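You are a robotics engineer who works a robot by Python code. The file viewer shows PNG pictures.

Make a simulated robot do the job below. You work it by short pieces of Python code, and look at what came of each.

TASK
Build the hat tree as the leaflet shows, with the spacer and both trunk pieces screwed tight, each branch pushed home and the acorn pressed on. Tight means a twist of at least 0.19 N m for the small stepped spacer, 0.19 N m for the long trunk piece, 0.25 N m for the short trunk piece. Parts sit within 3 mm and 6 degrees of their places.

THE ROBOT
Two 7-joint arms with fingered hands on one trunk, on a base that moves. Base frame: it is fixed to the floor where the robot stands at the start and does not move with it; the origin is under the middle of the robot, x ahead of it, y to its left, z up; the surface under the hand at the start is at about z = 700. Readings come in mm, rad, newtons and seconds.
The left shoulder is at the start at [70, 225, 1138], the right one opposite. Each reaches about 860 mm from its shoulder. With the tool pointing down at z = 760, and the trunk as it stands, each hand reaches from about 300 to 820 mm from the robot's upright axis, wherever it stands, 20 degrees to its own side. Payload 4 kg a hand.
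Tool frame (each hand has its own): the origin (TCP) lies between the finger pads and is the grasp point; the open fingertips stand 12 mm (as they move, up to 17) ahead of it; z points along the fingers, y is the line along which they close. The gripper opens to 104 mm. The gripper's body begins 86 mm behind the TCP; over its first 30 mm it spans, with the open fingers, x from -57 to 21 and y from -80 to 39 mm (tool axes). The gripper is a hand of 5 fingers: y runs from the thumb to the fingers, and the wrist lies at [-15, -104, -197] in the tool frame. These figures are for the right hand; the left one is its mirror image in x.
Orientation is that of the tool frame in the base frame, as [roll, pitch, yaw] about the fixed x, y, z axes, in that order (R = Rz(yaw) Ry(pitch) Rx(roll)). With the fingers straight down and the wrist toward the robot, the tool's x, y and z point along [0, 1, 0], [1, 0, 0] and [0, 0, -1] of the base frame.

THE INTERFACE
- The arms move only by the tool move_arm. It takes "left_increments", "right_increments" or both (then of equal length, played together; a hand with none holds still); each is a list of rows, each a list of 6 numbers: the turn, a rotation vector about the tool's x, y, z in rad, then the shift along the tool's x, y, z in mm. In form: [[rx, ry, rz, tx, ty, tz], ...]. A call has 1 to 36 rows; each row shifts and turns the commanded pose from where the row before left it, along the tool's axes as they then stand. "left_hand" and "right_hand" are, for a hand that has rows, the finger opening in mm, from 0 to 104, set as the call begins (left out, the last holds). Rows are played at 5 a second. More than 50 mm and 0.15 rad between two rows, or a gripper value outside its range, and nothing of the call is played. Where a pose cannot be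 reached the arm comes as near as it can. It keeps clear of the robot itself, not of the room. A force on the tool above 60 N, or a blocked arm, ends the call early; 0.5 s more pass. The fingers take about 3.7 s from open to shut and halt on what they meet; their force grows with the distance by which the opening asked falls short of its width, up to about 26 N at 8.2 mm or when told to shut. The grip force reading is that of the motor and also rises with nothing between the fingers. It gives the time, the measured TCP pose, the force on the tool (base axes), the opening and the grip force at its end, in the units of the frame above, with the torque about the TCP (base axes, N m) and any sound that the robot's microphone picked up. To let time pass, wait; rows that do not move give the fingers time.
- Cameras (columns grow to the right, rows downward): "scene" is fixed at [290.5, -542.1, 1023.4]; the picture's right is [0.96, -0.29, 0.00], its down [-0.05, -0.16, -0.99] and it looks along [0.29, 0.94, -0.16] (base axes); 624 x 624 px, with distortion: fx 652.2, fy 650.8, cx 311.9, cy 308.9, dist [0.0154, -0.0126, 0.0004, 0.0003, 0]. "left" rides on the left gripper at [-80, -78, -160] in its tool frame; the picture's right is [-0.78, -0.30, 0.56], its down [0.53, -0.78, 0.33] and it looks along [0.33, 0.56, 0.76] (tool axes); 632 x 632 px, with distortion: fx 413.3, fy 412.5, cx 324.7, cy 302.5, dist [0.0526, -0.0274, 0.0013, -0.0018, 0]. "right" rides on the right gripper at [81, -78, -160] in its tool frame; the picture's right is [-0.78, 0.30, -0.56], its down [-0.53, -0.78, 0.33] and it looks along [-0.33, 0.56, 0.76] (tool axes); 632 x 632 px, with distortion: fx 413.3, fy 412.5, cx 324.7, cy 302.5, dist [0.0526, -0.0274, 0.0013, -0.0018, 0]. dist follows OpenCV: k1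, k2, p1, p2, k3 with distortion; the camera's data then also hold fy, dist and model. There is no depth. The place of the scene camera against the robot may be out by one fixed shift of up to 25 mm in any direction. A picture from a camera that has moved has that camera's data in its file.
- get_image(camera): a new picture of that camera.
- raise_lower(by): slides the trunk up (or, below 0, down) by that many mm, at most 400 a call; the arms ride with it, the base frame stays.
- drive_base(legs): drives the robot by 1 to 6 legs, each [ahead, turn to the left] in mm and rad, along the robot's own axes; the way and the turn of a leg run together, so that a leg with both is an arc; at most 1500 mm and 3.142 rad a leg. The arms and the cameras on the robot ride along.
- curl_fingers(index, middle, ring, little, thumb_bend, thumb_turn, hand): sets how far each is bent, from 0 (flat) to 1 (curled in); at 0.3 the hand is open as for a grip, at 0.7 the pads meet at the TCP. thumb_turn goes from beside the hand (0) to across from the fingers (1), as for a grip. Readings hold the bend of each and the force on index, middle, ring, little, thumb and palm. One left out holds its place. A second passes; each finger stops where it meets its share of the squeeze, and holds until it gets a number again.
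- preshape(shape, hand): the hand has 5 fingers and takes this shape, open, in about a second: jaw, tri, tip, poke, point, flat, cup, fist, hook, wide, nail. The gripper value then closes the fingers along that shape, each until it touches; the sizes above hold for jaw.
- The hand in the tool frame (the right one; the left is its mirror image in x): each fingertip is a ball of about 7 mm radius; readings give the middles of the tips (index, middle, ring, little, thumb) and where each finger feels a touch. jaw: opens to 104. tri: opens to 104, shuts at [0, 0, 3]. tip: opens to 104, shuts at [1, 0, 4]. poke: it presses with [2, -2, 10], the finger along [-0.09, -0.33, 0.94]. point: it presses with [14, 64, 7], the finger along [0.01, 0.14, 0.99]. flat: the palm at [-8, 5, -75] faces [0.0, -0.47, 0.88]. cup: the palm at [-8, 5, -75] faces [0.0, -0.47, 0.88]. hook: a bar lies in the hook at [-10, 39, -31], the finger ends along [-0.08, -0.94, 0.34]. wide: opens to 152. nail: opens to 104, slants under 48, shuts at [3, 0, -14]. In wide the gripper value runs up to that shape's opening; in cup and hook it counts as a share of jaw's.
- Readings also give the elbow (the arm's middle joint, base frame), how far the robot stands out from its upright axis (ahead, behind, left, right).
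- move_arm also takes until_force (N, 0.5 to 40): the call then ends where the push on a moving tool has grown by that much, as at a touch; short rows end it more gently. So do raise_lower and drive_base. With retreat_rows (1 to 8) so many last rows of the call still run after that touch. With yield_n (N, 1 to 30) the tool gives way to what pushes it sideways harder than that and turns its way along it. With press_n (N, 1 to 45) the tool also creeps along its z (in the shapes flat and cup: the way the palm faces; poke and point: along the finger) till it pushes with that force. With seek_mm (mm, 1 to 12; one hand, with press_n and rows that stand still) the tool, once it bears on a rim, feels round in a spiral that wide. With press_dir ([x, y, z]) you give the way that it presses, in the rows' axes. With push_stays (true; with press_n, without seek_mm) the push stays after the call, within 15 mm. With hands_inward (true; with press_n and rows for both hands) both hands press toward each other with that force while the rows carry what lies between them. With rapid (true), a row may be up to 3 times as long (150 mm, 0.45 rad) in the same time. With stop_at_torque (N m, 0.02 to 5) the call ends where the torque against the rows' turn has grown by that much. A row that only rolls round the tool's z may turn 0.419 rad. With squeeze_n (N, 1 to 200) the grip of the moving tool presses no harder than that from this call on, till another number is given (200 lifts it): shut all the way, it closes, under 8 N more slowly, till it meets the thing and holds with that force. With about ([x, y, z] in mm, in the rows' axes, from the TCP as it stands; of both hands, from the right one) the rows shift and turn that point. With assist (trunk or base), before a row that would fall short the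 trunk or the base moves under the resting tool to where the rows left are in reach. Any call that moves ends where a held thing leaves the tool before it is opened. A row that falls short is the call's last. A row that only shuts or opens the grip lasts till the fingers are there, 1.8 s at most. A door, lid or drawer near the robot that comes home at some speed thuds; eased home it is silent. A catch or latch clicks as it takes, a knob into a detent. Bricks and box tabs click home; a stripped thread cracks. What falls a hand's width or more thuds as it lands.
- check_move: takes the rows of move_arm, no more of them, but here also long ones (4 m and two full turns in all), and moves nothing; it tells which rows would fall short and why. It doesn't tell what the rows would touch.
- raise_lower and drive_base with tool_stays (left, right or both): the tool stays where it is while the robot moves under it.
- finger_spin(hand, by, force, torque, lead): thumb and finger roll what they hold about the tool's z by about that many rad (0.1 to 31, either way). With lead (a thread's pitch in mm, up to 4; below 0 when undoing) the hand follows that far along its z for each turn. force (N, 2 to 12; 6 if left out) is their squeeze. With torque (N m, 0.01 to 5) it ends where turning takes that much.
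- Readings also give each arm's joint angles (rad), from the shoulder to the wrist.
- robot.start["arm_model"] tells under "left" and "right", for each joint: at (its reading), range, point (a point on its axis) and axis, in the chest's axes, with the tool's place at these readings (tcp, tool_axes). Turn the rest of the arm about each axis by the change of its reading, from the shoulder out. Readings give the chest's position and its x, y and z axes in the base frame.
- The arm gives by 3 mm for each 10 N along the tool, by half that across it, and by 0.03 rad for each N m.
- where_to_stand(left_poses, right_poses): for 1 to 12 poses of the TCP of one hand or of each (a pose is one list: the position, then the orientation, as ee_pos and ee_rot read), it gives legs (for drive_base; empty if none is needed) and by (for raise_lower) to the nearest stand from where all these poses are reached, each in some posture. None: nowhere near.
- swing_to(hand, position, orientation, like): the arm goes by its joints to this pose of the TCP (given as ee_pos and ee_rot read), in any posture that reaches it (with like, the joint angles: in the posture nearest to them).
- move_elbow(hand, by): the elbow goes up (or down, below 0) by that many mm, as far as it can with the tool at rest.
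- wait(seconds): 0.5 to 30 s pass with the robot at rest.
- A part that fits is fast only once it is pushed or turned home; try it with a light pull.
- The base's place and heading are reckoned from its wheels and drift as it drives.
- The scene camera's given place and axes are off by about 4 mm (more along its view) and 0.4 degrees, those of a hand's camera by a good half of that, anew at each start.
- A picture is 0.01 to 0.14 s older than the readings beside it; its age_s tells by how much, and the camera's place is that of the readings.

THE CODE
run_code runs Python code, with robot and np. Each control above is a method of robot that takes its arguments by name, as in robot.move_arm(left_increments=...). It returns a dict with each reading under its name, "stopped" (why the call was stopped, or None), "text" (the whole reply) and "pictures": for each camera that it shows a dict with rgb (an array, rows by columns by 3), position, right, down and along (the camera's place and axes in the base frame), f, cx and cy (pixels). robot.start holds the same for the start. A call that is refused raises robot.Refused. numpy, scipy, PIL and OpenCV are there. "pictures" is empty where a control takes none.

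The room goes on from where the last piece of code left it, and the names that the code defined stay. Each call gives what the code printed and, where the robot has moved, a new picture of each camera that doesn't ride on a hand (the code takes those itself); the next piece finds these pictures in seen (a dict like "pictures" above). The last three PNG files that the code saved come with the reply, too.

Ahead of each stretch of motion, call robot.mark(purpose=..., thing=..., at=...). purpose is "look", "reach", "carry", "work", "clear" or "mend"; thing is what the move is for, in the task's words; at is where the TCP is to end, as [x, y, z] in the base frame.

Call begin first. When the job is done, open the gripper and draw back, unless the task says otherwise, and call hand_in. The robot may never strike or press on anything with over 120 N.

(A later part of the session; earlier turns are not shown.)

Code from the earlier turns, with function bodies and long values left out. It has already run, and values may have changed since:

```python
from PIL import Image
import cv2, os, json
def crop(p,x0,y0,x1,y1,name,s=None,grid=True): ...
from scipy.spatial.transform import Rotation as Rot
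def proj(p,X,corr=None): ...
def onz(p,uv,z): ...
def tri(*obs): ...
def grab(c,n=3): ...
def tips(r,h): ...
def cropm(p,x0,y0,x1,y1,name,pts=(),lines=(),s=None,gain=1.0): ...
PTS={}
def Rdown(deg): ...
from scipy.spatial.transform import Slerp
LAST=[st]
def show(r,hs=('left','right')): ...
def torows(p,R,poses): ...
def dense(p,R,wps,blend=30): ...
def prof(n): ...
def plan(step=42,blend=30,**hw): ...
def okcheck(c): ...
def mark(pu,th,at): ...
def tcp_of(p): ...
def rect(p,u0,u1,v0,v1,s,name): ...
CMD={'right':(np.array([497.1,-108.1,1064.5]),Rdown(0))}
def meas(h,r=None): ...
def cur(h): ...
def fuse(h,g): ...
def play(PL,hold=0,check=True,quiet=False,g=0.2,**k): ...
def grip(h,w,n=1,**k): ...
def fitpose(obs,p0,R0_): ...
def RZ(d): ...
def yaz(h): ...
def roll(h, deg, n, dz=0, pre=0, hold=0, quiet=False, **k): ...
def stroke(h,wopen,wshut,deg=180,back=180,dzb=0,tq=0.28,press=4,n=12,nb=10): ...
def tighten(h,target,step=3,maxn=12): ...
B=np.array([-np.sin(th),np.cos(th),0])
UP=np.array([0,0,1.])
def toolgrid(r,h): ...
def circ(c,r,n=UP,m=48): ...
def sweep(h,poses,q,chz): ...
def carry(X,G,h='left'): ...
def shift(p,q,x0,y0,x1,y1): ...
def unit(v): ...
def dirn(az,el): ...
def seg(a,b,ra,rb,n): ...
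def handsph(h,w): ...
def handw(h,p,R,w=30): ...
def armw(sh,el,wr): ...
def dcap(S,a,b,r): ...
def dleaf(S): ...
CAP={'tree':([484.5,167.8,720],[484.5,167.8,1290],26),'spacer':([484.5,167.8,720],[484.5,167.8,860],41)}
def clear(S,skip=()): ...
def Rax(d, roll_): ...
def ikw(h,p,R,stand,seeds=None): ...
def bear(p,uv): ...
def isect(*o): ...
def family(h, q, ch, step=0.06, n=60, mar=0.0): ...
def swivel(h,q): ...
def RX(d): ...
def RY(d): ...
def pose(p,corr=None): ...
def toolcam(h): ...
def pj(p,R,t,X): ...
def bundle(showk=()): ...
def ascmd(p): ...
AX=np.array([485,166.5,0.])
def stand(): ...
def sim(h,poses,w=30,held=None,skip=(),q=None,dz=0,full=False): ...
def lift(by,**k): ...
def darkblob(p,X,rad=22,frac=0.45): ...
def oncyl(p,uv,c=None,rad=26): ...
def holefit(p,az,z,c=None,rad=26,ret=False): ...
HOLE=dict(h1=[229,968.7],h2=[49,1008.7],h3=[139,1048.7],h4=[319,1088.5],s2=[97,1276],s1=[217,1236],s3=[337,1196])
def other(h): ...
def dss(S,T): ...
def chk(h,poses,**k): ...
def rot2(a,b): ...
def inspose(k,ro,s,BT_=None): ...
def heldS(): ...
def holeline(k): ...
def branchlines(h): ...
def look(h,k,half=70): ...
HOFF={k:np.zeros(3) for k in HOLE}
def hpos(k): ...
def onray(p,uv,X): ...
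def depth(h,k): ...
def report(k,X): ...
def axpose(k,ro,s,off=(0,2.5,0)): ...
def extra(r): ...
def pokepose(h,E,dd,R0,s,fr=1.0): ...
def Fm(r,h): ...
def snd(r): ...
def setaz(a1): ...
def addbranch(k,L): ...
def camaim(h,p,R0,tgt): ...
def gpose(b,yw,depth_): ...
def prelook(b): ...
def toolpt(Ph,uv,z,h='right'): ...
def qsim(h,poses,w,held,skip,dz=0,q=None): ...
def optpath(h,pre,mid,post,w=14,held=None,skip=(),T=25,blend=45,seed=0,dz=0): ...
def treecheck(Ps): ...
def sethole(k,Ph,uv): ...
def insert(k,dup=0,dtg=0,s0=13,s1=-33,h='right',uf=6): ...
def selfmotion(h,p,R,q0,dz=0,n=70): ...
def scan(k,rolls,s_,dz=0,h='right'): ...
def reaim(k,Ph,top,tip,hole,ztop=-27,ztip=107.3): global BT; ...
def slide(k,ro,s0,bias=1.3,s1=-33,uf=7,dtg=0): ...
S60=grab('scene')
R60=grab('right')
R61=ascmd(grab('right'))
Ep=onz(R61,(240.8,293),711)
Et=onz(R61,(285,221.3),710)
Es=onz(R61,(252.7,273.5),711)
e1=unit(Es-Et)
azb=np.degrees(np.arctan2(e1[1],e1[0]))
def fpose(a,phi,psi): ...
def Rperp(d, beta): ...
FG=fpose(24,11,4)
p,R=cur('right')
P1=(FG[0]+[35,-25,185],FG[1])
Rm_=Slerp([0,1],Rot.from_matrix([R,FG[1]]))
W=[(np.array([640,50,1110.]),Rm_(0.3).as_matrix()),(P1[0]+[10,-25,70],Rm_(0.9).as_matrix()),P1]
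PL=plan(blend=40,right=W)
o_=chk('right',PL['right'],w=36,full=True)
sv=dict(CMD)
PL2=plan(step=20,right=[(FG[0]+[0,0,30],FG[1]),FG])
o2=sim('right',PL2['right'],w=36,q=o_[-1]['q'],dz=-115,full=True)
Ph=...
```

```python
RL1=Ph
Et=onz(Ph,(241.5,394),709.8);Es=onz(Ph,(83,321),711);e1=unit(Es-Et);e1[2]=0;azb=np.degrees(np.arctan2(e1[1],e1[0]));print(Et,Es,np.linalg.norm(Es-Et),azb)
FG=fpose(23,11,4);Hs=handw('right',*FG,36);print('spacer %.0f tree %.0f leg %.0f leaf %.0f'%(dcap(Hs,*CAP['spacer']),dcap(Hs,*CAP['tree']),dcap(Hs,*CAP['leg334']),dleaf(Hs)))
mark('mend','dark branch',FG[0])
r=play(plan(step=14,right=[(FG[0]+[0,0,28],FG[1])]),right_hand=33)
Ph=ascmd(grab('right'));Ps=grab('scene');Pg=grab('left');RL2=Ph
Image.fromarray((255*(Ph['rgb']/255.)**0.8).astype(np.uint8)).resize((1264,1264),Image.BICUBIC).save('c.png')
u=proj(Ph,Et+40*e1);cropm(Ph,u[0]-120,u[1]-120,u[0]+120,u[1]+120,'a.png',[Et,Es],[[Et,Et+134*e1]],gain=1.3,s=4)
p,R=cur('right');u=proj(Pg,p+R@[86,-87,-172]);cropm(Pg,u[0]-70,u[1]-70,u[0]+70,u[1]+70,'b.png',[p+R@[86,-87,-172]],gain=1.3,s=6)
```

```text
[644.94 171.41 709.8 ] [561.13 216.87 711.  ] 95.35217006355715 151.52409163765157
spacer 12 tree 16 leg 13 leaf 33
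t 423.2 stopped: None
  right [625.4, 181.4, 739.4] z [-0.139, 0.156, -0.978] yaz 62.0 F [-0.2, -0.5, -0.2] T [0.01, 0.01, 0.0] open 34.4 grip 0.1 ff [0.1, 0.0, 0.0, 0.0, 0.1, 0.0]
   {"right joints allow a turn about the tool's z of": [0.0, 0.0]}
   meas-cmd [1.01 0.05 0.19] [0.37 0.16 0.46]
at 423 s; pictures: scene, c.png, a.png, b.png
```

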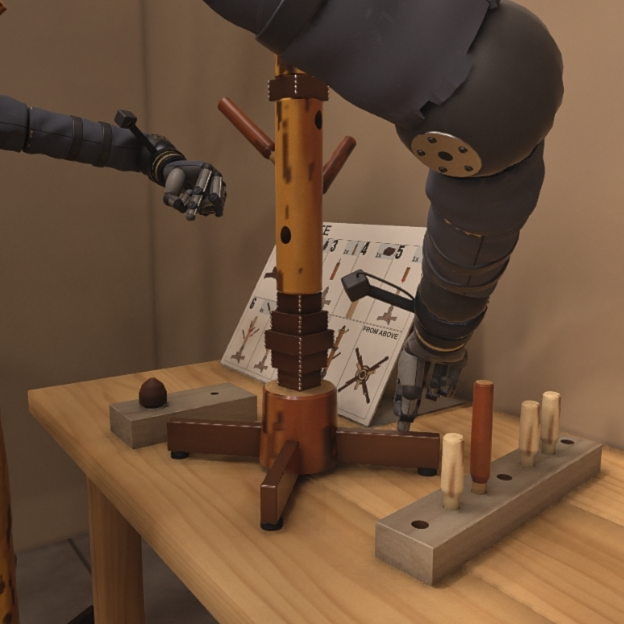

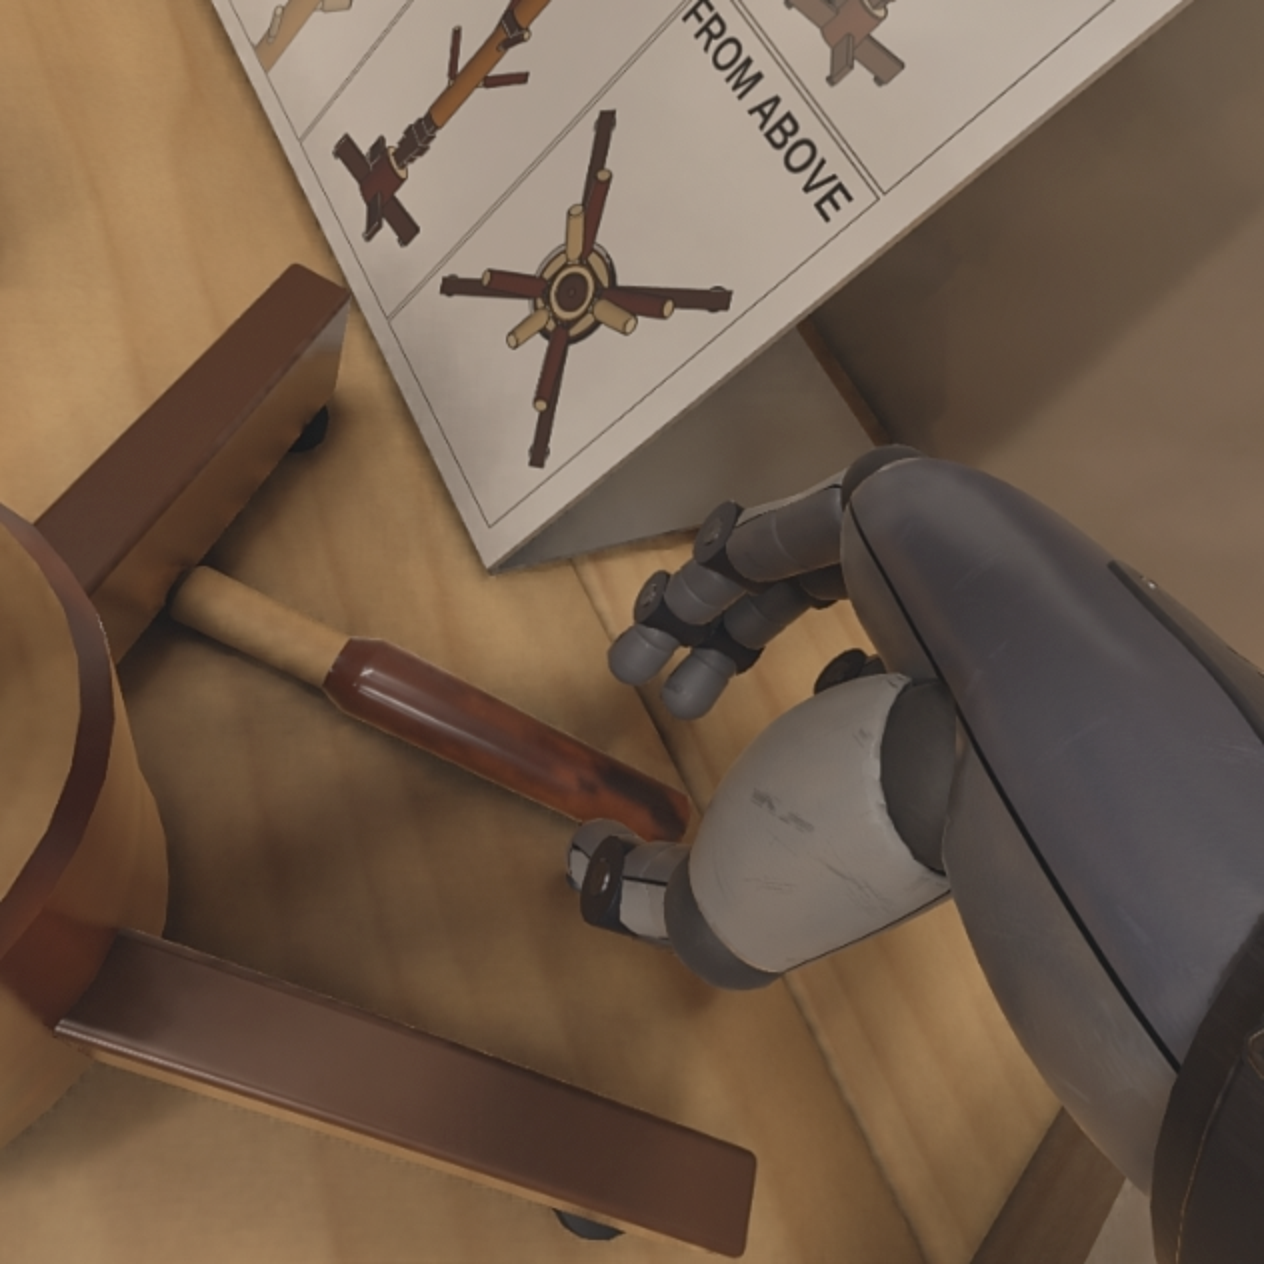

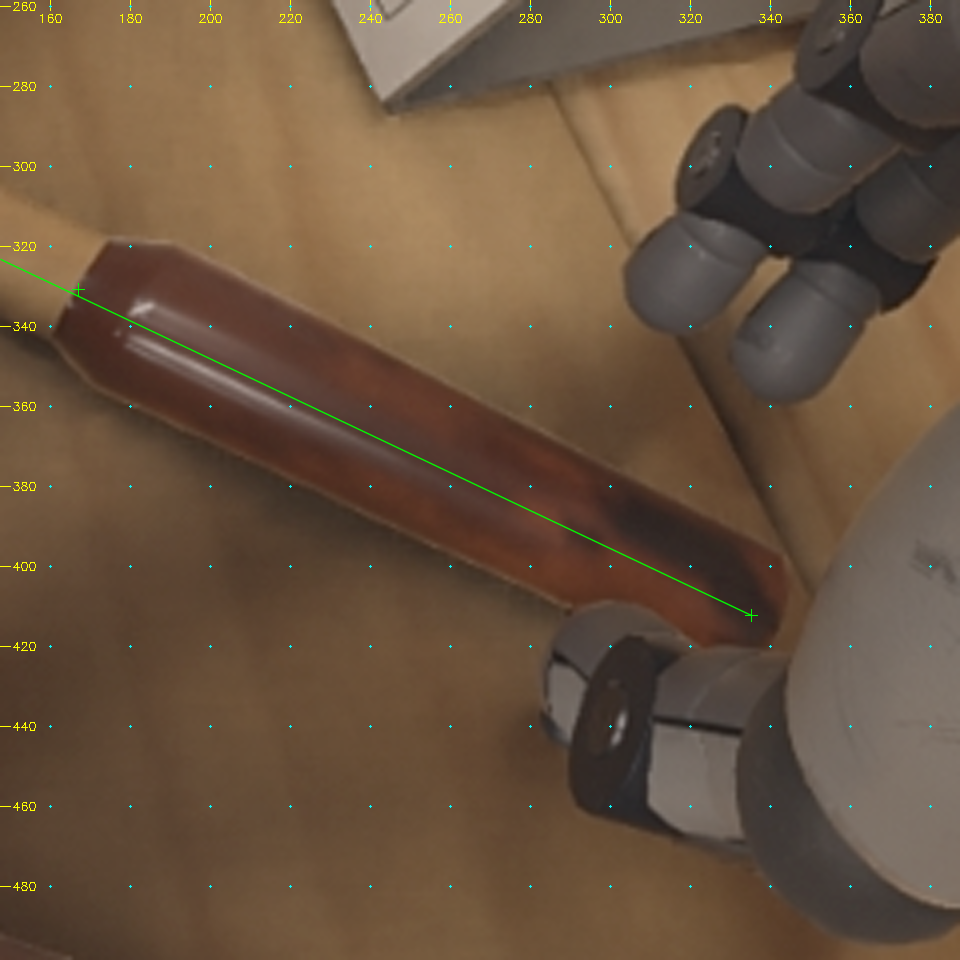

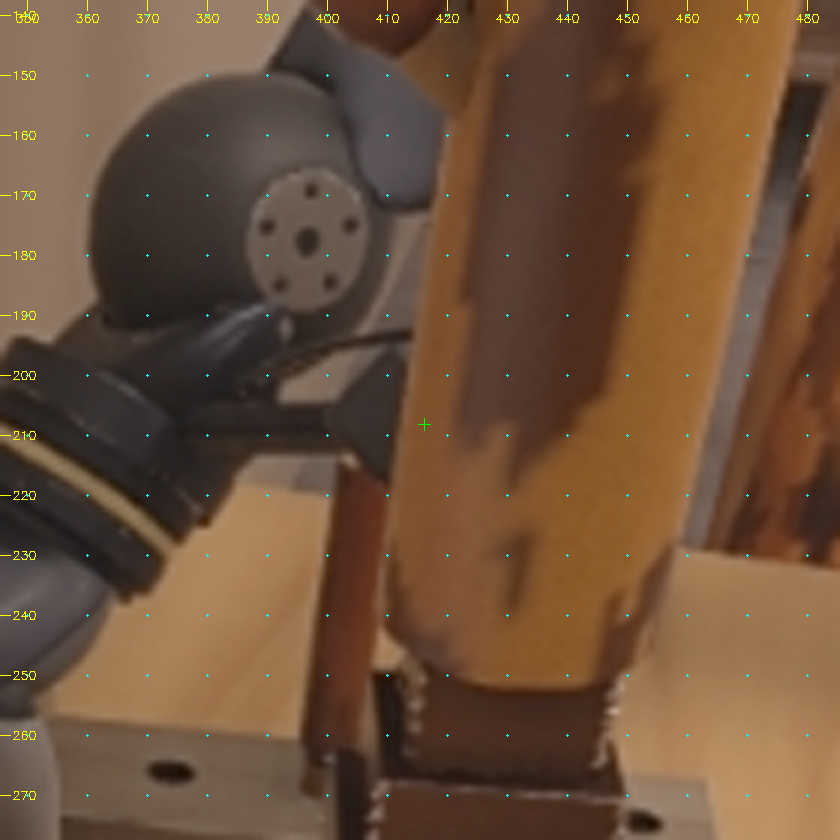

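```python
o_=PTS['lf_tr'];dn=unit(PTS['lf_br']-o_)
U,V=np.meshgrid(np.arange(100,0,-0.1),np.arange(190,290,0.1));Xl=o_+U[...,None]*B+V[...,None]*dn
uv=proj(RL2,Xl.reshape(-1,3)).reshape(*U.shape,2).astype('f');im=cv2.remap(RL2['rgb'],uv[...,0],uv[...,1],cv2.INTER_CUBIC)
im=(255*(im/255.)**0.75).astype(np.uint8);LFim=im
crop(im,0,0,1000,1000,'a.png',s=1) if False else Image.fromarray(im).save('a.png')
# leg tip of the real base
for uv_ in ((377.5,577),(372,627)): X=onz(RL2,uv_,752);print(X,np.linalg.norm((X-AX)[:2]))
X,e=tri((RL2,(372,627)),(S60,(439.5,437)));print(X,e,np.linalg.norm((X-AX)[:2]))
cropm(S60,410,420,460,480,'b.png',s=12)
```

```text
[626.38 102.85 752.  ] 155.0524739717212
[620.61  90.16 752.  ] 155.62642205364375
[623.87  88.84 746.07] [[0.2, 0.0], [-0.5, 0.3]] 159.11375892895967
at 423 s; pictures: a.png, b.png
```

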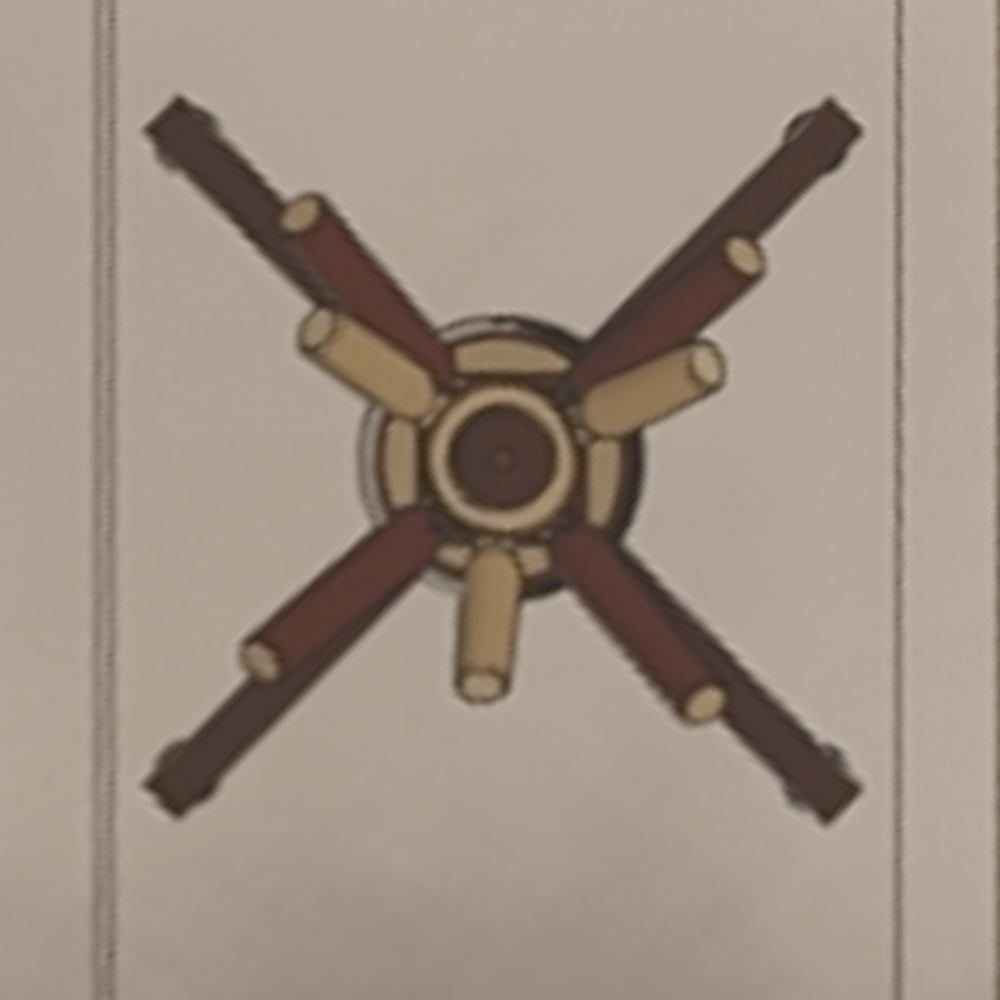

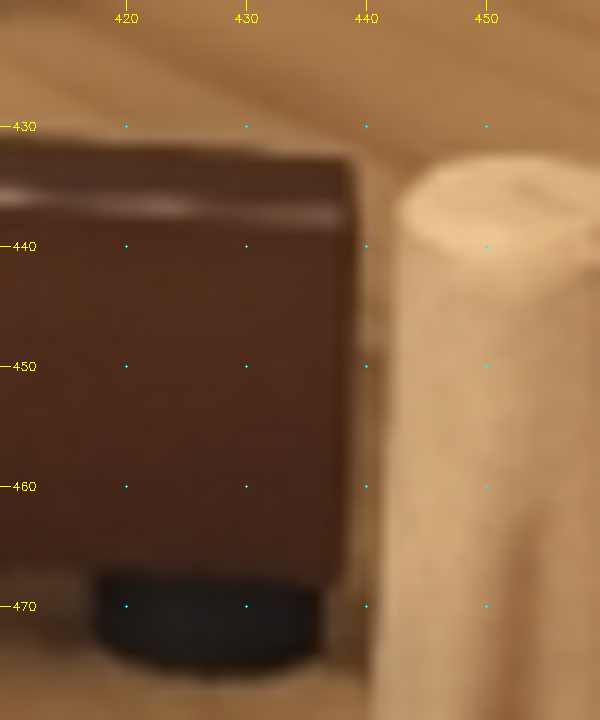

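```python
mark('mend','dark branch',FG[0])
r=play({'right':[(FG[0]+[0,0,z],FG[1]) for z in (24,19.5,15,11,8,5.5,3.5,2,0.5)]},hold=2,check=False,g=0,until_force=3)
print(tips(r,'right'))
if meas('right')[0][2]<719:
    r=grip('right',9,n=3);print(r['right_fingertips'],tips(r,'right'))
Ph=ascmd(grab('right'));Ps=grab('scene')
cropm(Ph,90,240,400,460,'a.png',[Et,Es],[[Et,Et+134*e1]],gain=1.3,s=4);treecheck(Ps)
```

```text
t 425.7 stopped: stopped in row 10 (right hand): the force on the tool changed by as much as was asked; the commanded pose now lies on the row's line, as far along as the tool got
  right [623.9, 181.8, 714.7] z [-0.131, 0.154, -0.979] yaz 61.6 F [0.6, 0.4, 1.7] T [-0.09, 0.01, -0.03] open 32.7 grip 0.0 ff [0.0, 0.0, 0.0, 0.0, 2.0, 0.0]
   {'right_touch': [None, None, None, None, [-5.9, -25.7, 11.5]], "right joints allow a turn about the tool's z of": [0.0, 0.0], 'stopped in row 10 (right hand)': "the force on the tool changed by as much as was asked; the commanded pose now lies on the row's line, as far along as the tool got"}
   meas-cmd [-0.49  0.45  2.99] [ 0.16 -0.24  0.06]
[[627.3  208.41 713.93]
 [643.54 199.21 710.82]
 [649.17 156.13 763.55]
 [659.56 148.24 767.46]
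 [611.44 161.73 710.87]]
t 427.1 stopped: None
  right [625.4, 181.4, 714.2] z [-0.131, 0.155, -0.979] yaz 61.6 F [0.1, -0.9, -0.1] T [0.02, -0.04, -0.03] open 16.4 grip 16.8 ff [7.4, 7.5, 0.1, 0.0, 15.0, 0.1]
   {'left_mean force': [-0.03, 0.17, 0.02], 'right_mean force': [0.44, -0.3, 0.75], 'right_touch': [[8.3, 10.5, 4.2], [-8.4, 10.1, 3.5], None, None, [0.2, -7.8, 2.0]], "right joints allow a turn about the tool's z of": [0.0, 0.0]}
   meas-cmd [ 1.5 -0.4 -0.5] [ 0.21 -0.27  0.05]
[[8.3, 15.0, 3.0], [-8.9, 15.2, 2.3], [-25.5, -7.0, -63.1], [-36.3, -7.3, -67.9], [-0.3, -13.3, 2.3]] [[624.9  198.79 713.95]
 [640.06 191.04 711.42]
 [652.51 153.91 770.68]
 [662.4  147.99 773.33]
 [619.05 169.95 710.89]]
{'foot': ([0.01, 0.01], 0.996), 'hub': ([0.06, 0.09], 0.99), 'spedge': ([0.02, 0.1], 0.976), 'hole': ([-0.0, 0.05], 0.999), 'shortpat': None}
at 427 s; pictures: scene, a.png
```

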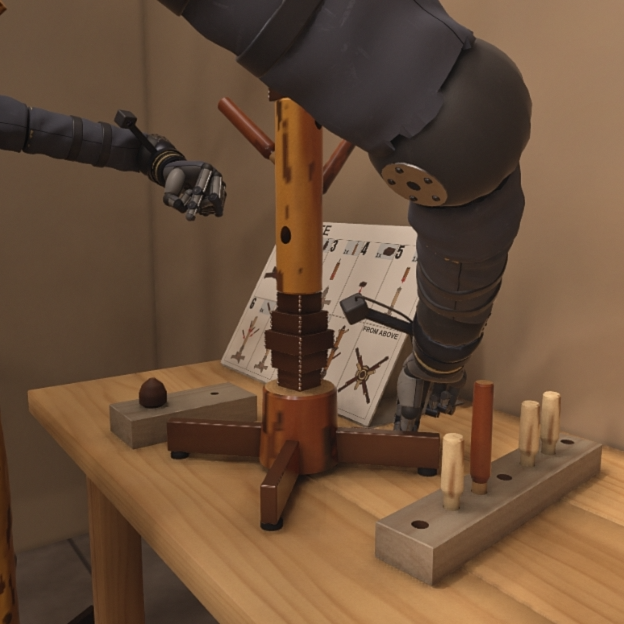

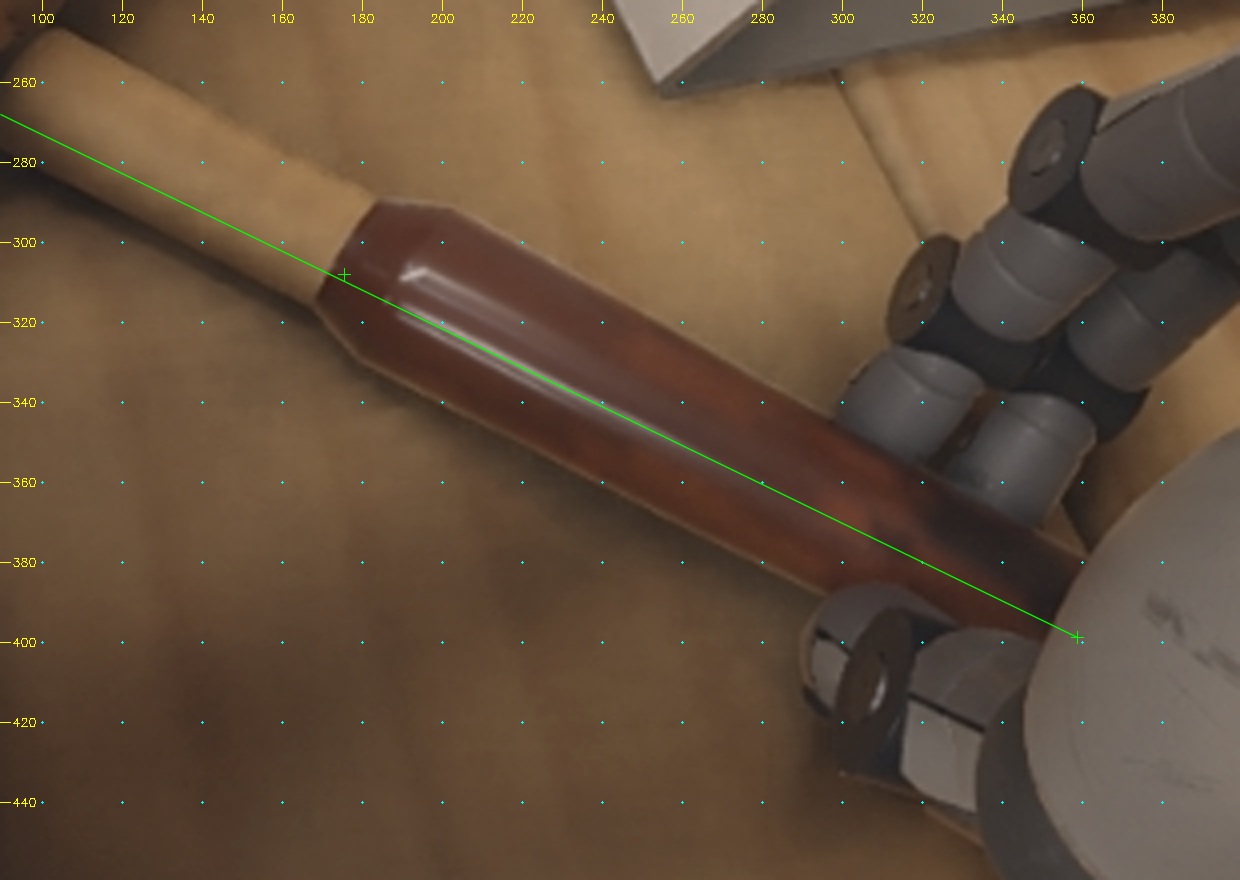

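```python
fuse('right',0.5);Ph=ascmd(grab('right'));PB0=Ph;p,R=cur('right')
Es2=onz(Ph,(176.5,302),711);Em=onz(Ph,(330,380.5),710.2);e2=unit(Es2-Em);BT=[R.T@(Es2-95.3*e2-p),R.T@(Es2+38*e2-p)];print(BT)
MODE=['perp']
def inspose(k,ro,s,BT_=None):
    BT_=BT_ or BT;hp,d=hpos(k);R=Rax(d,ro) if MODE[0]=='ax' else Rperp(d,ro);R=rot2(R@(BT_[0]-BT_[1]),d)@R
    return hp+s*d-R@BT_[1],R
U1=(p-10*e1+[0,0,14],R);U2=(p-40*e1+[0,0,130],R)
for k,be in (('h1',180),('h1',-165),('h1',-150),('h4',-15),('h4',-35)):
    I=inspose(k,be,20);I2=inspose(k,be,45);Rm_=Slerp([0,1],Rot.from_matrix([R,I[1]]));print(k,be,I[0],np.degrees(Rot.from_matrix(R.T@I[1]).magnitude()))
    W=[U1,U2,(np.array([660,60,960.]),Rm_(0.15).as_matrix())]+([(np.array([520,-20,1020.]),Rm_(0.5).as_matrix())] if k=='h1' else [])+[I2,I]
    PLr=plan(blend=30,right=W);o_=sim('right',PLr['right'][3:]+[inspose(k,be,s) for s in (0,-30)],w=17,held=heldS(),full=be==-165)
```

```text
[array([-22.87,   2.03,   0.24]), array([108.23,   3.85,  24.32])]
h1 180 [ 393.59   86.04 1058.01] 163.5109651340815
right 27 rows: err 0.0 margin 0.36 hand (37, 'tree') arm (-17, 'rsb') held (-25, 'tree') elbow [ 502. -312. 1214.] sw 98 [ 1.51  0.81 -1.8   1.87  2.49 -1.12  2.45]
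h1 -165 [ 393.25   85.18 1057.12] 172.4222075721446
[657.56 159.25 839.58] e0 m0.92 (55, 'tree') (131, 'rsb') (47, 'spacer') [ 509. -226. 1127.] [ 1.21  0.52 -1.64  1.27  1.55 -0.53 -0.  ]
[659.86 137.15 873.06] e0 m0.93 (72, 'tree') (107, 'rsb') (48, 'spacer') [ 512. -246. 1148.] [ 1.27  0.58 -1.63  1.34  1.57 -0.63  0.09]
[659.91 109.45 904.27] e0 m0.94 (88, 'collar') (83, 'rsb') (61, 'tree') [ 511. -267. 1168.] [ 1.33  0.66 -1.62  1.4   1.63 -0.74  0.17]
[659.96  81.76 935.48] e0 m0.95 (110, 'collar') (63, 'rsb') (67, 'tree') [ 509. -286. 1186.] [ 1.39  0.72 -1.61  1.43  1.69 -0.85  0.24]
[654.4   59.8  959.02] e0 m0.96 (129, 'b2') (48, 'rsb') (72, 'tree') [ 505. -299. 1199.] [ 1.44  0.77 -1.61  1.46  1.74 -0.95  0.32]
[638.95  47.97 969.02] e0 m0.95 (129, 'b2') (39, 'rsb') (67, 'tree') [ 503. -308. 1207.] [ 1.47  0.8  -1.62  1.5   1.77 -1.02  0.44]
[621.62  38.07 976.45] e0 m0.93 (125, 'b2') (30, 'rsb') (61, 'tree') [ 499. -316. 1212.] [ 1.49  0.82 -1.63  1.54  1.8  -1.08  0.56]
[604.28  28.16 983.88] e0 m0.87 (124, 'b2') (21, 'rsb') (56, 'tree') [ 496. -325. 1217.] [ 1.51  0.85 -1.64  1.58  1.83 -1.13  0.67]
[586.95  18.26 991.31] e0 m0.82 (126, 'b2') (12, 'rsb') (53, 'tree') [ 491. -334. 1221.] [ 1.52  0.88 -1.65  1.62  1.87 -1.19  0.78]
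[569.62   8.35 998.74] e0 m0.77 (128, 'b2') (2, 'rsb') (52, 'tree') [ 486. -344. 1224.] [ 1.53  0.91 -1.66  1.65  1.92 -1.23  0.88]
[ 552.28   -1.55 1006.16] e0 m0.73 (132, 'b2') (-9, 'rsb') (53, 'tree') [ 480. -354. 1226.] [ 1.54  0.95 -1.67  1.69  1.97 -1.28  0.99]
[ 534.95  -11.46 1013.59] e0 m0.69 (135, 'b2') (-19, 'rsb') (55, 'tree') [ 473. -365. 1228.] [ 1.55  0.99 -1.67  1.73  2.02 -1.31  1.09]
[ 519.02  -16.39 1020.26] e0 m0.67 (141, 'b2') (-26, 'rsb') (56, 'tree') [ 468. -372. 1229.] [ 1.56  1.02 -1.68  1.76  2.07 -1.34  1.19]
[ 506.09  -10.79 1025.31] e0 m0.65 (135, 'tree') (-26, 'rsb') (50, 'tree') [ 468. -372. 1228.] [ 1.56  1.02 -1.69  1.78  2.12 -1.35  1.31]
[ 493.86   -2.7  1029.97] e0 m0.65 (126, 'tree') (-25, 'rsb') (43, 'tree') [ 469. -371. 1228.] [ 1.56  1.01 -1.7   1.79  2.17 -1.36  1.42]
[ 481.62    5.4  1034.64] e0 m0.63 (119, 'tree') (-25, 'rsb') (36, 'tree') [ 469. -370. 1227.] [ 1.55  1.01 -1.71  1.81  2.23 -1.35  1.53]
[ 469.39   13.5  1039.31] e0 m0.58 (112, 'tree') (-25, 'rsb') (29, 'tree') [ 469. -371. 1226.] [ 1.55  1.01 -1.72  1.84  2.28 -1.33  1.64]
[ 457.16   21.59 1043.97] e0 m0.53 (106, 'tree') (-27, 'rsb') (23, 'tree') [ 468. -372. 1225.] [ 1.54  1.02 -1.73  1.87  2.34 -1.31  1.75]
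[ 444.93   29.69 1048.64] e0 m0.48 (102, 'tree') (-29, 'rsb') (18, 'tree') [ 466. -374. 1223.] [ 1.53  1.03 -1.74  1.9   2.39 -1.27  1.86]
[ 432.7    37.78 1053.31] e0 m0.43 (99, 'tree') (-31, 'rsb') (14, 'tree') [ 464. -377. 1222.] [ 1.53  1.04 -1.75  1.94  2.44 -1.23  1.97]
[ 420.47   45.88 1057.97] e0 m0.38 (96, 'tree') (-33, 'rsb') (12, 'tree') [ 462. -380. 1221.] [ 1.52  1.05 -1.76  1.99  2.48 -1.18  2.08]
[ 408.24   53.97 1062.64] e0 m0.34 (94, 'tree') (-35, 'rsb') (13, 'tree') [ 459. -383. 1219.] [ 1.51  1.06 -1.77  2.04  2.53 -1.12  2.18]
[ 396.01   62.07 1067.31] e0 m0.30 (93, 'collar') (-37, 'rsb') (18, 'tree') [ 457. -386. 1218.] [ 1.51  1.07 -1.78  2.09  2.57 -1.04  2.28]
[ 385.61   70.75 1070.32] e0 m0.27 (92, 'collar') (-38, 'rsb') (24, 'tree') [ 455. -389. 1213.] [ 1.48  1.08 -1.76  2.14  2.59 -0.97  2.39]
[ 386.05   79.29 1065.49] e0 m0.27 (86, 'collar') (-35, 'rsb') (21, 'tree') [ 457. -384. 1206.] [ 1.44  1.06 -1.74  2.14  2.59 -0.94  2.43]
[ 393.25   85.18 1057.12] e0 m0.28 (78, 'tree') (-29, 'rsb') (12, 'tree') [ 462. -378. 1200.] [ 1.4   1.03 -1.73  2.1   2.58 -0.95  2.42]
[ 404.75   94.59 1043.73] e0 m0.29 (63, 'tree') (-17, 'rsb') (-3, 'tree') [ 469. -366. 1191.] [ 1.37  0.99 -1.71  2.03  2.58 -0.96  2.4 ]
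[ 422.    108.71 1023.66] e0 m0.29 (41, 'tree') (2, 'rsb') (-25, 'tree') [ 478. -348. 1178.] [ 1.32  0.92 -1.7   1.93  2.57 -0.97  2.36]
right 28 rows: err 0.0 margin 0.27 hand (41, 'tree') arm (-38, 'rsb') held (-25, 'tree') elbow [ 478. -348. 1178.] sw 95 [ 1.32  0.92 -1.7   1.93  2.57 -0.97  2.36]
h1 -150 [ 392.66   84.53 1056.16] 178.58275004900668
right 29 rows: err 53.3 margin 0.00 hand (43, 'tree') arm (-19, 'rsb') held (-25, 'tree') elbow [ 271. -199.  911.] sw 8 [ 0.13  0.13 -0.02  1.99  1.67 -1.87 -3.  ]
h4 -15 [ 561.72   67.07 1173.56] 101.36302786157036
right 20 rows: err 0.0 margin 0.41 hand (34, 'collar') arm (-26, 'rsb') held (-25, 'tree') elbow [ 399. -402. 1093.] sw 78 [ 0.63  1.04 -1.04  2.09  0.69  0.6  -0.53]
h4 -35 [ 563.22   67.41 1172.79] 118.84385686978985
right 22 rows: err 0.0 margin 0.29 hand (36, 'collar') arm (-15, 'rsb') held (-25, 'tree') elbow [ 318. -247.  932.] sw 23 [ 0.23  0.33 -0.15  1.79  2.5  -1.15 -2.59]
at 427 s; pictures: none, as the robot has not moved
```

```python
U1=(p-14*e1+[0,0,18],R)
mark('mend','dark branch',U1[0]+[0,0,125])
r=play(plan(step=10,right=[U1]));PB1=ascmd(grab('right'))
print(shift(PB0,PB1,185,295,260,350),r['right_fingertips'])
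cropm(PB1,60,220,400,460,'a.png',[],branchlines('right'),gain=1.3,s=3)
if abs(r['right_opening']-16.4)<1.5:
    r=lift(125);print(r['right_fingertips']);PB2=ascmd(grab('right'));Ps=grab('scene')
    cropm(PB2,60,220,400,460,'b.png',[],branchlines('right'),gain=1.3,s=3)
    p,R=cur('right');u=proj(Ps,p+R@BT[1]*0.5);cropm(Ps,u[0]-80,u[1]-60,u[0]+80,u[1]+60,'c.png',[],branchlines('right'),gain=1.3,s=6)
```

```text
t 428.7 stopped: None
  right [637.3, 174.6, 731.4] z [-0.133, 0.155, -0.979] yaz 61.6 F [0.2, 0.2, 0.0] T [-0.01, 0.0, 0.03] open 15.9 grip 14.7 ff [5.3, 6.5, 0.0, 0.1, 11.8, 0.0]
   {'right_touch': [[7.7, 10.0, 3.4], [-9.7, 9.3, 4.5], None, None, [-0.1, -9.2, 3.7]], "right joints allow a turn about the tool's z of": [0.0, 0.0]}
   meas-cmd [ 0.34 -0.33 -1.05] [ 0.11 -0.01  0.03]
(array([-1.75,  2.78]), 0.91) [[7.7, 13.3, 3.4], [-8.8, 14.9, 3.6], [-25.1, -4.7, -64.9], [-36.7, -5.3, -71.1], [0.3, -14.1, 3.3]]
t 430.8 stopped: None
  left [401.9, 465.6, 1105.2] z [-0.186, -0.681, -0.708] yaz -33.7 F [-0.4, -0.4, 0.0] T [-0.04, 0.0, -0.02] open 0.1 grip 0.0 ff [0.1, 0.1, 0.1, 0.0, 0.1, 0.0]
  right [637.7, 176.1, 855.6] z [-0.133, 0.155, -0.979] yaz 61.6 F [-0.7, 1.0, 0.5] T [-0.02, -0.01, 0.01] open 15.9 grip 14.5 ff [5.3, 6.5, 0.0, 0.0, 11.9, 0.1]
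   {'right_touch': [[7.8, 9.6, 3.8], [-9.7, 9.1, 3.6], None, None, [0.6, -7.9, 2.6]]}
   meas-cmd right [ 0.68  1.24 -1.64]
   meas-cmd left [ 1.26  1.08 -0.47]
[[7.7, 13.3, 3.4], [-8.8, 14.9, 3.6], [-25.1, -4.7, -64.9], [-36.7, -5.3, -71.1], [0.3, -14.1, 3.3]]
at 431 s; pictures: scene, a.png, b.png, c.png
```

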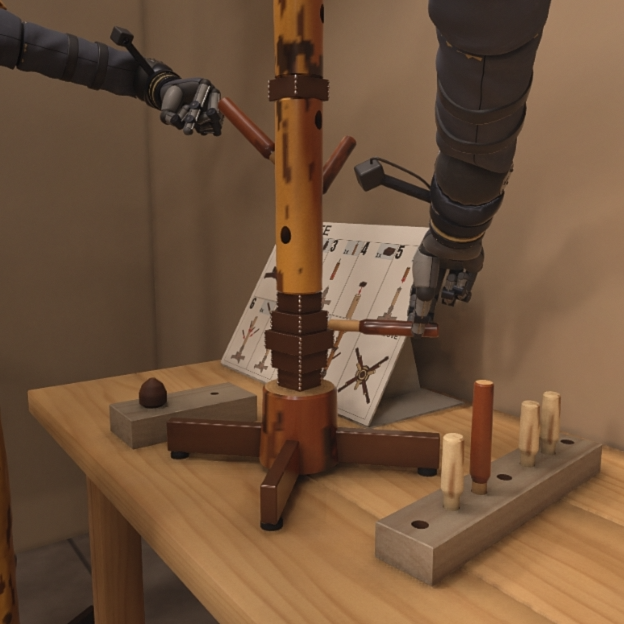

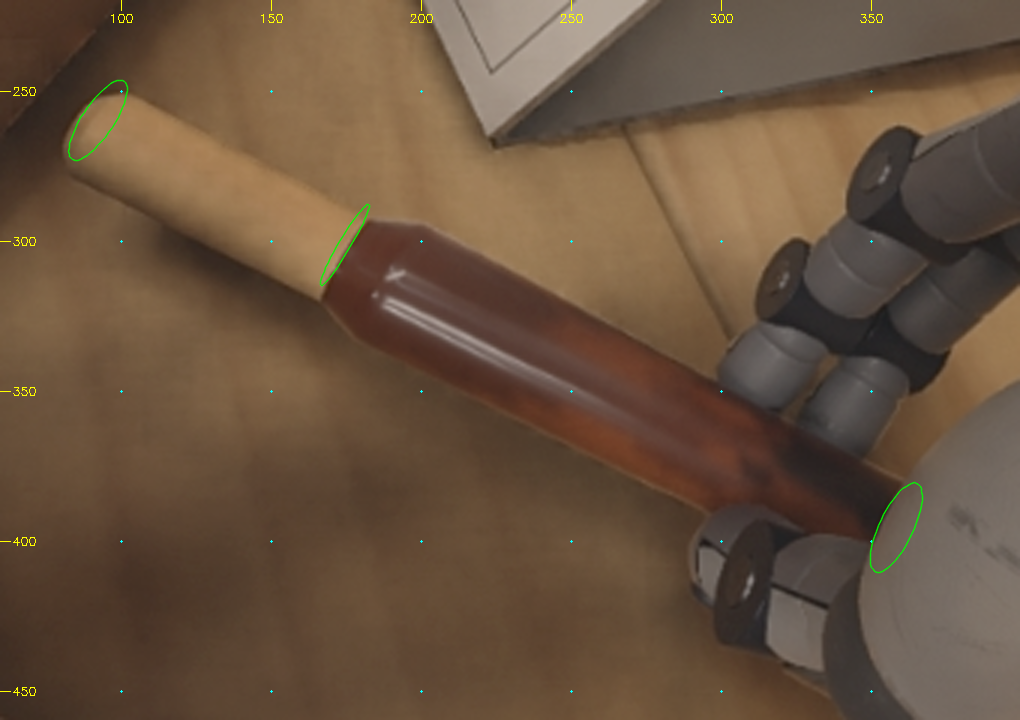

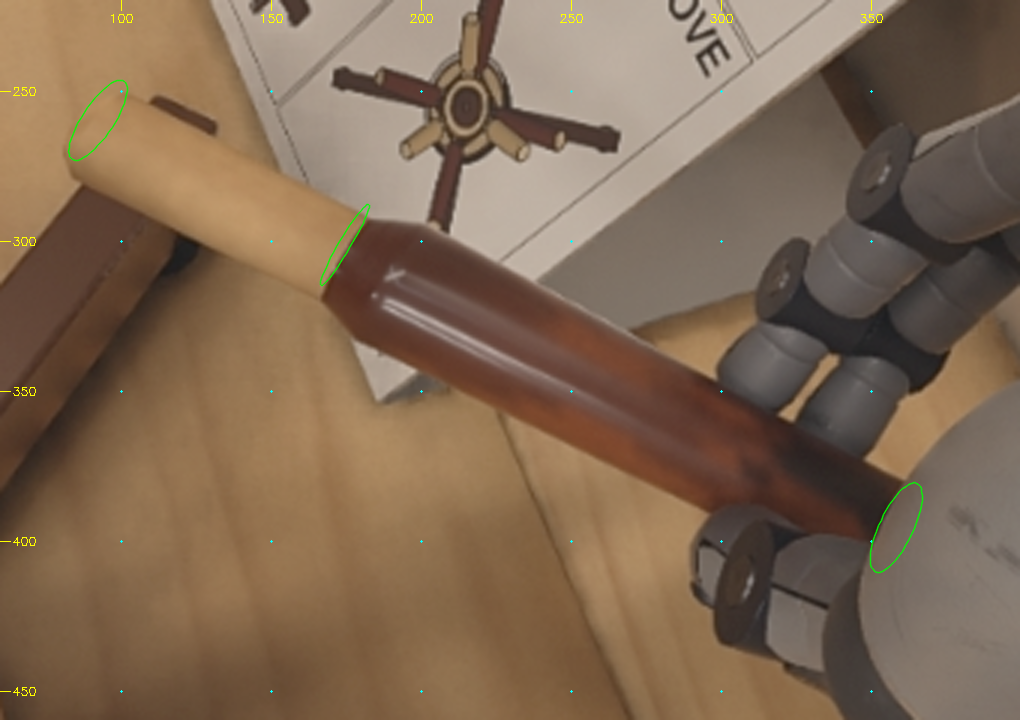

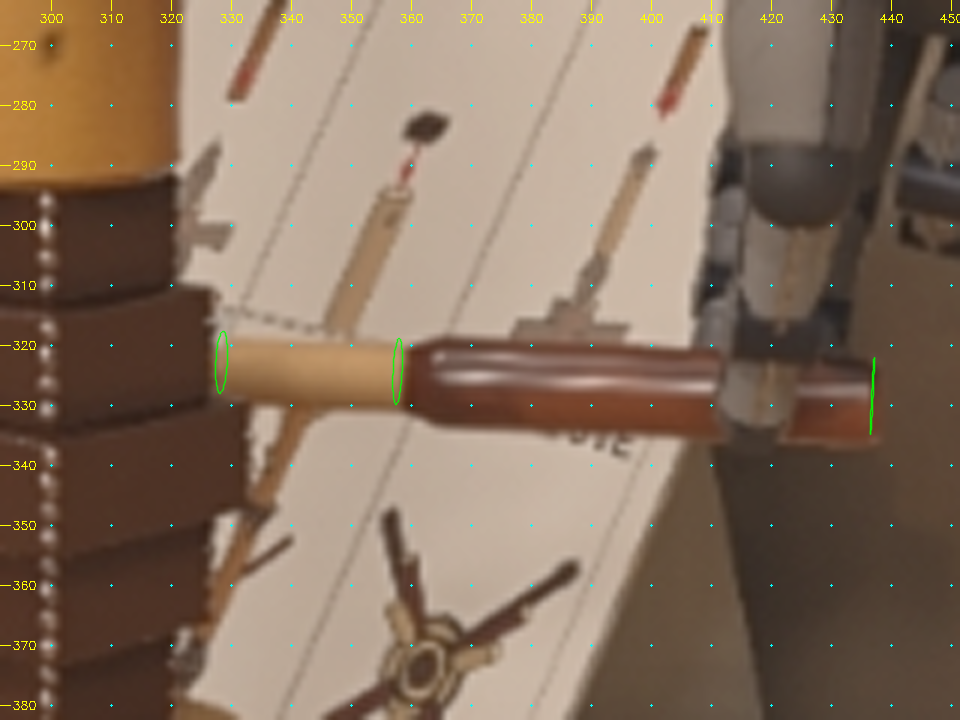

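```python
p,R=cur('right')
Xs,e=tri((PB2,(175.5,305.5)),(Ps,(358.3,325.3)));Xt,e_=tri((PB2,(90.5,263.5)),(Ps,(327.8,323.6)));print(R.T@(Xs-p),R.T@(Xt-p),e,e_)
sh_=R.T@(Xs-p);c_=np.array([0,0.8,4.7]);a_=unit(sh_-c_);BT=[sh_-95.3*a_,sh_+38*a_];print(BT)
for be in (165,180):
    I=inspose('h1',be,20);I2=inspose('h1',be,45);Rm_=Slerp([0,1],Rot.from_matrix([R,I[1]]))
    W=optpath('right',[],[(np.array([680,70,950.]),Rm_(0.15).as_matrix()),(np.array([540,-20,980.]),Rm_(0.45).as_matrix()),(np.array([410,0,1020.]),Rm_(0.8).as_matrix())],[I2,I],w=17,held=heldS(),T=30,blend=35)
    PL=plan(blend=35,right=W);o_=sim('right',PL['right']+[inspose('h1',be,s) for s in (0,-30)],w=17,held=heldS(),full=be==165);o_=chk('right',PL['right'],w=17,held=heldS())
    globals()['PL%d'%be]=PL;print(clear(handw('right',*inspose('h1',be,-30),36)))
```

```text
[70.4   2.01 18.27] [107.89   2.2   25.09] [[-0.1, -0.0], [0.3, 0.0]] [[-0.1, -0.1], [0.5, 0.1]]
[array([-23.16,   0.4 ,   0.23]), array([107.71,   2.66,  25.47])]
opt 436 2465 1296 [array([739., 126., 884.]), array([566., -33., 985.]), array([ 352.,   37., 1025.])]
[651.41 168.53 860.36] e0 m0.76 (45, 'tree') (135, 'tree') (49, 'spacer') [ 484. -183. 1188.] [ 1.    0.36 -1.57  0.97  1.64 -0.44 -0.27]
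[679.64 154.86 867.92] e0 m0.73 (78, 'tree') (162, 'collar') (75, 'spacer') [ 487. -173. 1192.] [ 1.02  0.33 -1.51  0.84  1.74 -0.54 -0.32]
[713.99 137.82 877.36] e0 m0.57 (91, 'wall') (158, 'wall') (84, 'leaf') [ 489. -148. 1200.] [ 1.05  0.26 -1.45  0.61  1.84 -0.68 -0.4 ]
[728.35 121.42 886.93] e0 m0.47 (82, 'wall') (143, 'wall') (85, 'b5') [ 494. -139. 1210.] [ 1.09  0.24 -1.45  0.5   1.86 -0.76 -0.33]
[717.25 105.84 896.66] e0 m0.65 (94, 'b5') (151, 'wall') (84, 'b5') [ 502. -167. 1222.] [ 1.12  0.33 -1.55  0.69  1.78 -0.77 -0.04]
[700.49  90.44 906.41] e0 m0.81 (93, 'b5') (156, 'rsb') (89, 'b5') [ 509. -192. 1237.] [ 1.17  0.41 -1.64  0.85  1.72 -0.8   0.22]
[683.72  75.04 916.17] e0 m0.87 (99, 'b5') (141, 'rsb') (99, 'b4') [ 513. -209. 1251.] [ 1.22  0.47 -1.7   0.98  1.67 -0.85  0.43]
[666.96  59.64 925.93] e0 m0.82 (104, 'b4') (130, 'rsb') (102, 'b2') [ 515. -224. 1264.] [ 1.26  0.52 -1.74  1.07  1.65 -0.92  0.61]
[650.2   44.24 935.68] e0 m0.79 (99, 'b2') (121, 'rsb') (94, 'b2') [ 516. -236. 1275.] [ 1.29  0.56 -1.77  1.16  1.64 -0.99  0.76]
[633.43  28.84 945.44] e0 m0.77 (92, 'b2') (113, 'rsb') (93, 'b2') [ 516. -248. 1284.] [ 1.32  0.6  -1.8   1.23  1.65 -1.06  0.89]
[616.67  13.44 955.2 ] e0 m0.75 (91, 'b2') (105, 'rs') (98, 'b2') [ 515. -259. 1292.] [ 1.34  0.63 -1.81  1.29  1.67 -1.14  1.01]
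[599.91  -1.95 964.95] e0 m0.74 (94, 'b2') (95, 'rs') (98, 'tree') [ 513. -271. 1299.] [ 1.37  0.67 -1.83  1.34  1.7  -1.21  1.12]
[583.14 -17.35 974.71] e0 m0.72 (102, 'b2') (86, 'rs') (100, 'tree') [ 511. -282. 1305.] [ 1.38  0.71 -1.84  1.39  1.73 -1.28  1.22]
[562.81 -26.92 983.65] e0 m0.67 (113, 'b2') (79, 'rs') (98, 'tree') [ 508. -292. 1310.] [ 1.4   0.74 -1.85  1.45  1.77 -1.33  1.34]
[534.11 -22.8  990.69] e0 m0.64 (124, 'b2') (76, 'rs') (84, 'tree') [ 507. -296. 1311.] [ 1.4   0.75 -1.86  1.52  1.81 -1.37  1.49]
[501.38 -12.09 996.8 ] e0 m0.63 (137, 'tree') (76, 'rs') (64, 'tree') [ 507. -296. 1311.] [ 1.4   0.75 -1.87  1.6   1.85 -1.38  1.66]
[ 468.65   -1.38 1002.91] e0 m0.63 (124, 'tree') (76, 'rs') (50, 'tree') [ 507. -297. 1310.] [ 1.4   0.75 -1.88  1.68  1.9  -1.38  1.83]
[ 435.92    9.33 1009.03] e0 m0.64 (115, 'collar') (76, 'rs') (44, 'tree') [ 506. -297. 1307.] [ 1.39  0.75 -1.88  1.75  1.95 -1.37  1.99]
[ 403.18   20.04 1015.14] e0 m0.67 (100, 'collar') (77, 'rs') (50, 'tree') [ 506. -296. 1304.] [ 1.38  0.75 -1.88  1.82  1.99 -1.33  2.15]
[ 372.35   31.14 1022.09] e0 m0.62 (89, 'collar') (78, 'rs') (64, 'tree') [ 505. -295. 1300.] [ 1.36  0.75 -1.89  1.89  2.04 -1.29  2.31]
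[ 361.71   46.41 1037.96] e0 m0.57 (89, 'collar') (76, 'rs') (63, 'tree') [ 505. -298. 1302.] [ 1.36  0.75 -1.87  1.94  2.09 -1.24  2.43]
[ 374.     66.17 1059.17] e0 m0.50 (84, 'collar') (73, 'rs') (40, 'tree') [ 504. -301. 1307.] [ 1.38  0.77 -1.83  1.94  2.14 -1.2   2.5 ]
[ 386.37   80.28 1065.82] e0 m0.47 (68, 'collar') (75, 'rs') (21, 'tree') [ 506. -298. 1308.] [ 1.39  0.76 -1.81  1.91  2.17 -1.18  2.53]
[ 393.48   86.09 1057.55] e0 m0.49 (61, 'collar') (81, 'rs') (12, 'tree') [ 508. -290. 1304.] [ 1.37  0.73 -1.81  1.87  2.17 -1.18  2.51]
[ 404.98   95.51 1044.17] e0 m0.53 (51, 'collar') (90, 'rs') (-3, 'tree') [ 511. -278. 1296.] [ 1.35  0.69 -1.81  1.79  2.17 -1.19  2.47]
[ 422.23  109.63 1024.1 ] e0 m0.59 (31, 'tree') (97, 'tree') (-25, 'tree') [ 514. -258. 1285.] [ 1.32  0.63 -1.81  1.67  2.18 -1.21  2.41]
right 26 rows: err 0.0 margin 0.47 hand (31, 'tree') arm (73, 'rs') held (-25, 'tree') elbow [ 514. -258. 1285.] sw 97 [ 1.32  0.63 -1.81  1.67  2.18 -1.21  2.41]
right 24 rows: err 0.0 margin 0.47 hand (45, 'tree') arm (73, 'rs') held (12, 'tree') elbow [ 508. -290. 1304.] sw 97 [ 1.37  0.73 -1.81  1.87  2.17 -1.18  2.51]
  other arm 343
   every row is in reach
(28, 'tree')
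opt 421 4650 1514 [array([730., 100., 894.]), array([ 518.,  -81., 1091.]), array([ 430.,  -56., 1048.])]
right 29 rows: err 0.0 margin 0.26 hand (38, 'tree') arm (60, 'rs') held (-25, 'tree') elbow [ 514. -274. 1308.] sw 110 [ 1.42  0.67 -2.07  1.69  2.56 -0.95  2.13]
right 27 rows: err 0.0 margin 0.26 hand (44, 'tree') arm (60, 'rs') held (12, 'tree') elbow [ 506. -306. 1333.] sw 110 [ 1.51  0.78 -2.11  1.89  2.53 -0.9   2.2 ]
  other arm 346
   every row is in reach
(33, 'tree')
at 431 s; pictures: scene
```

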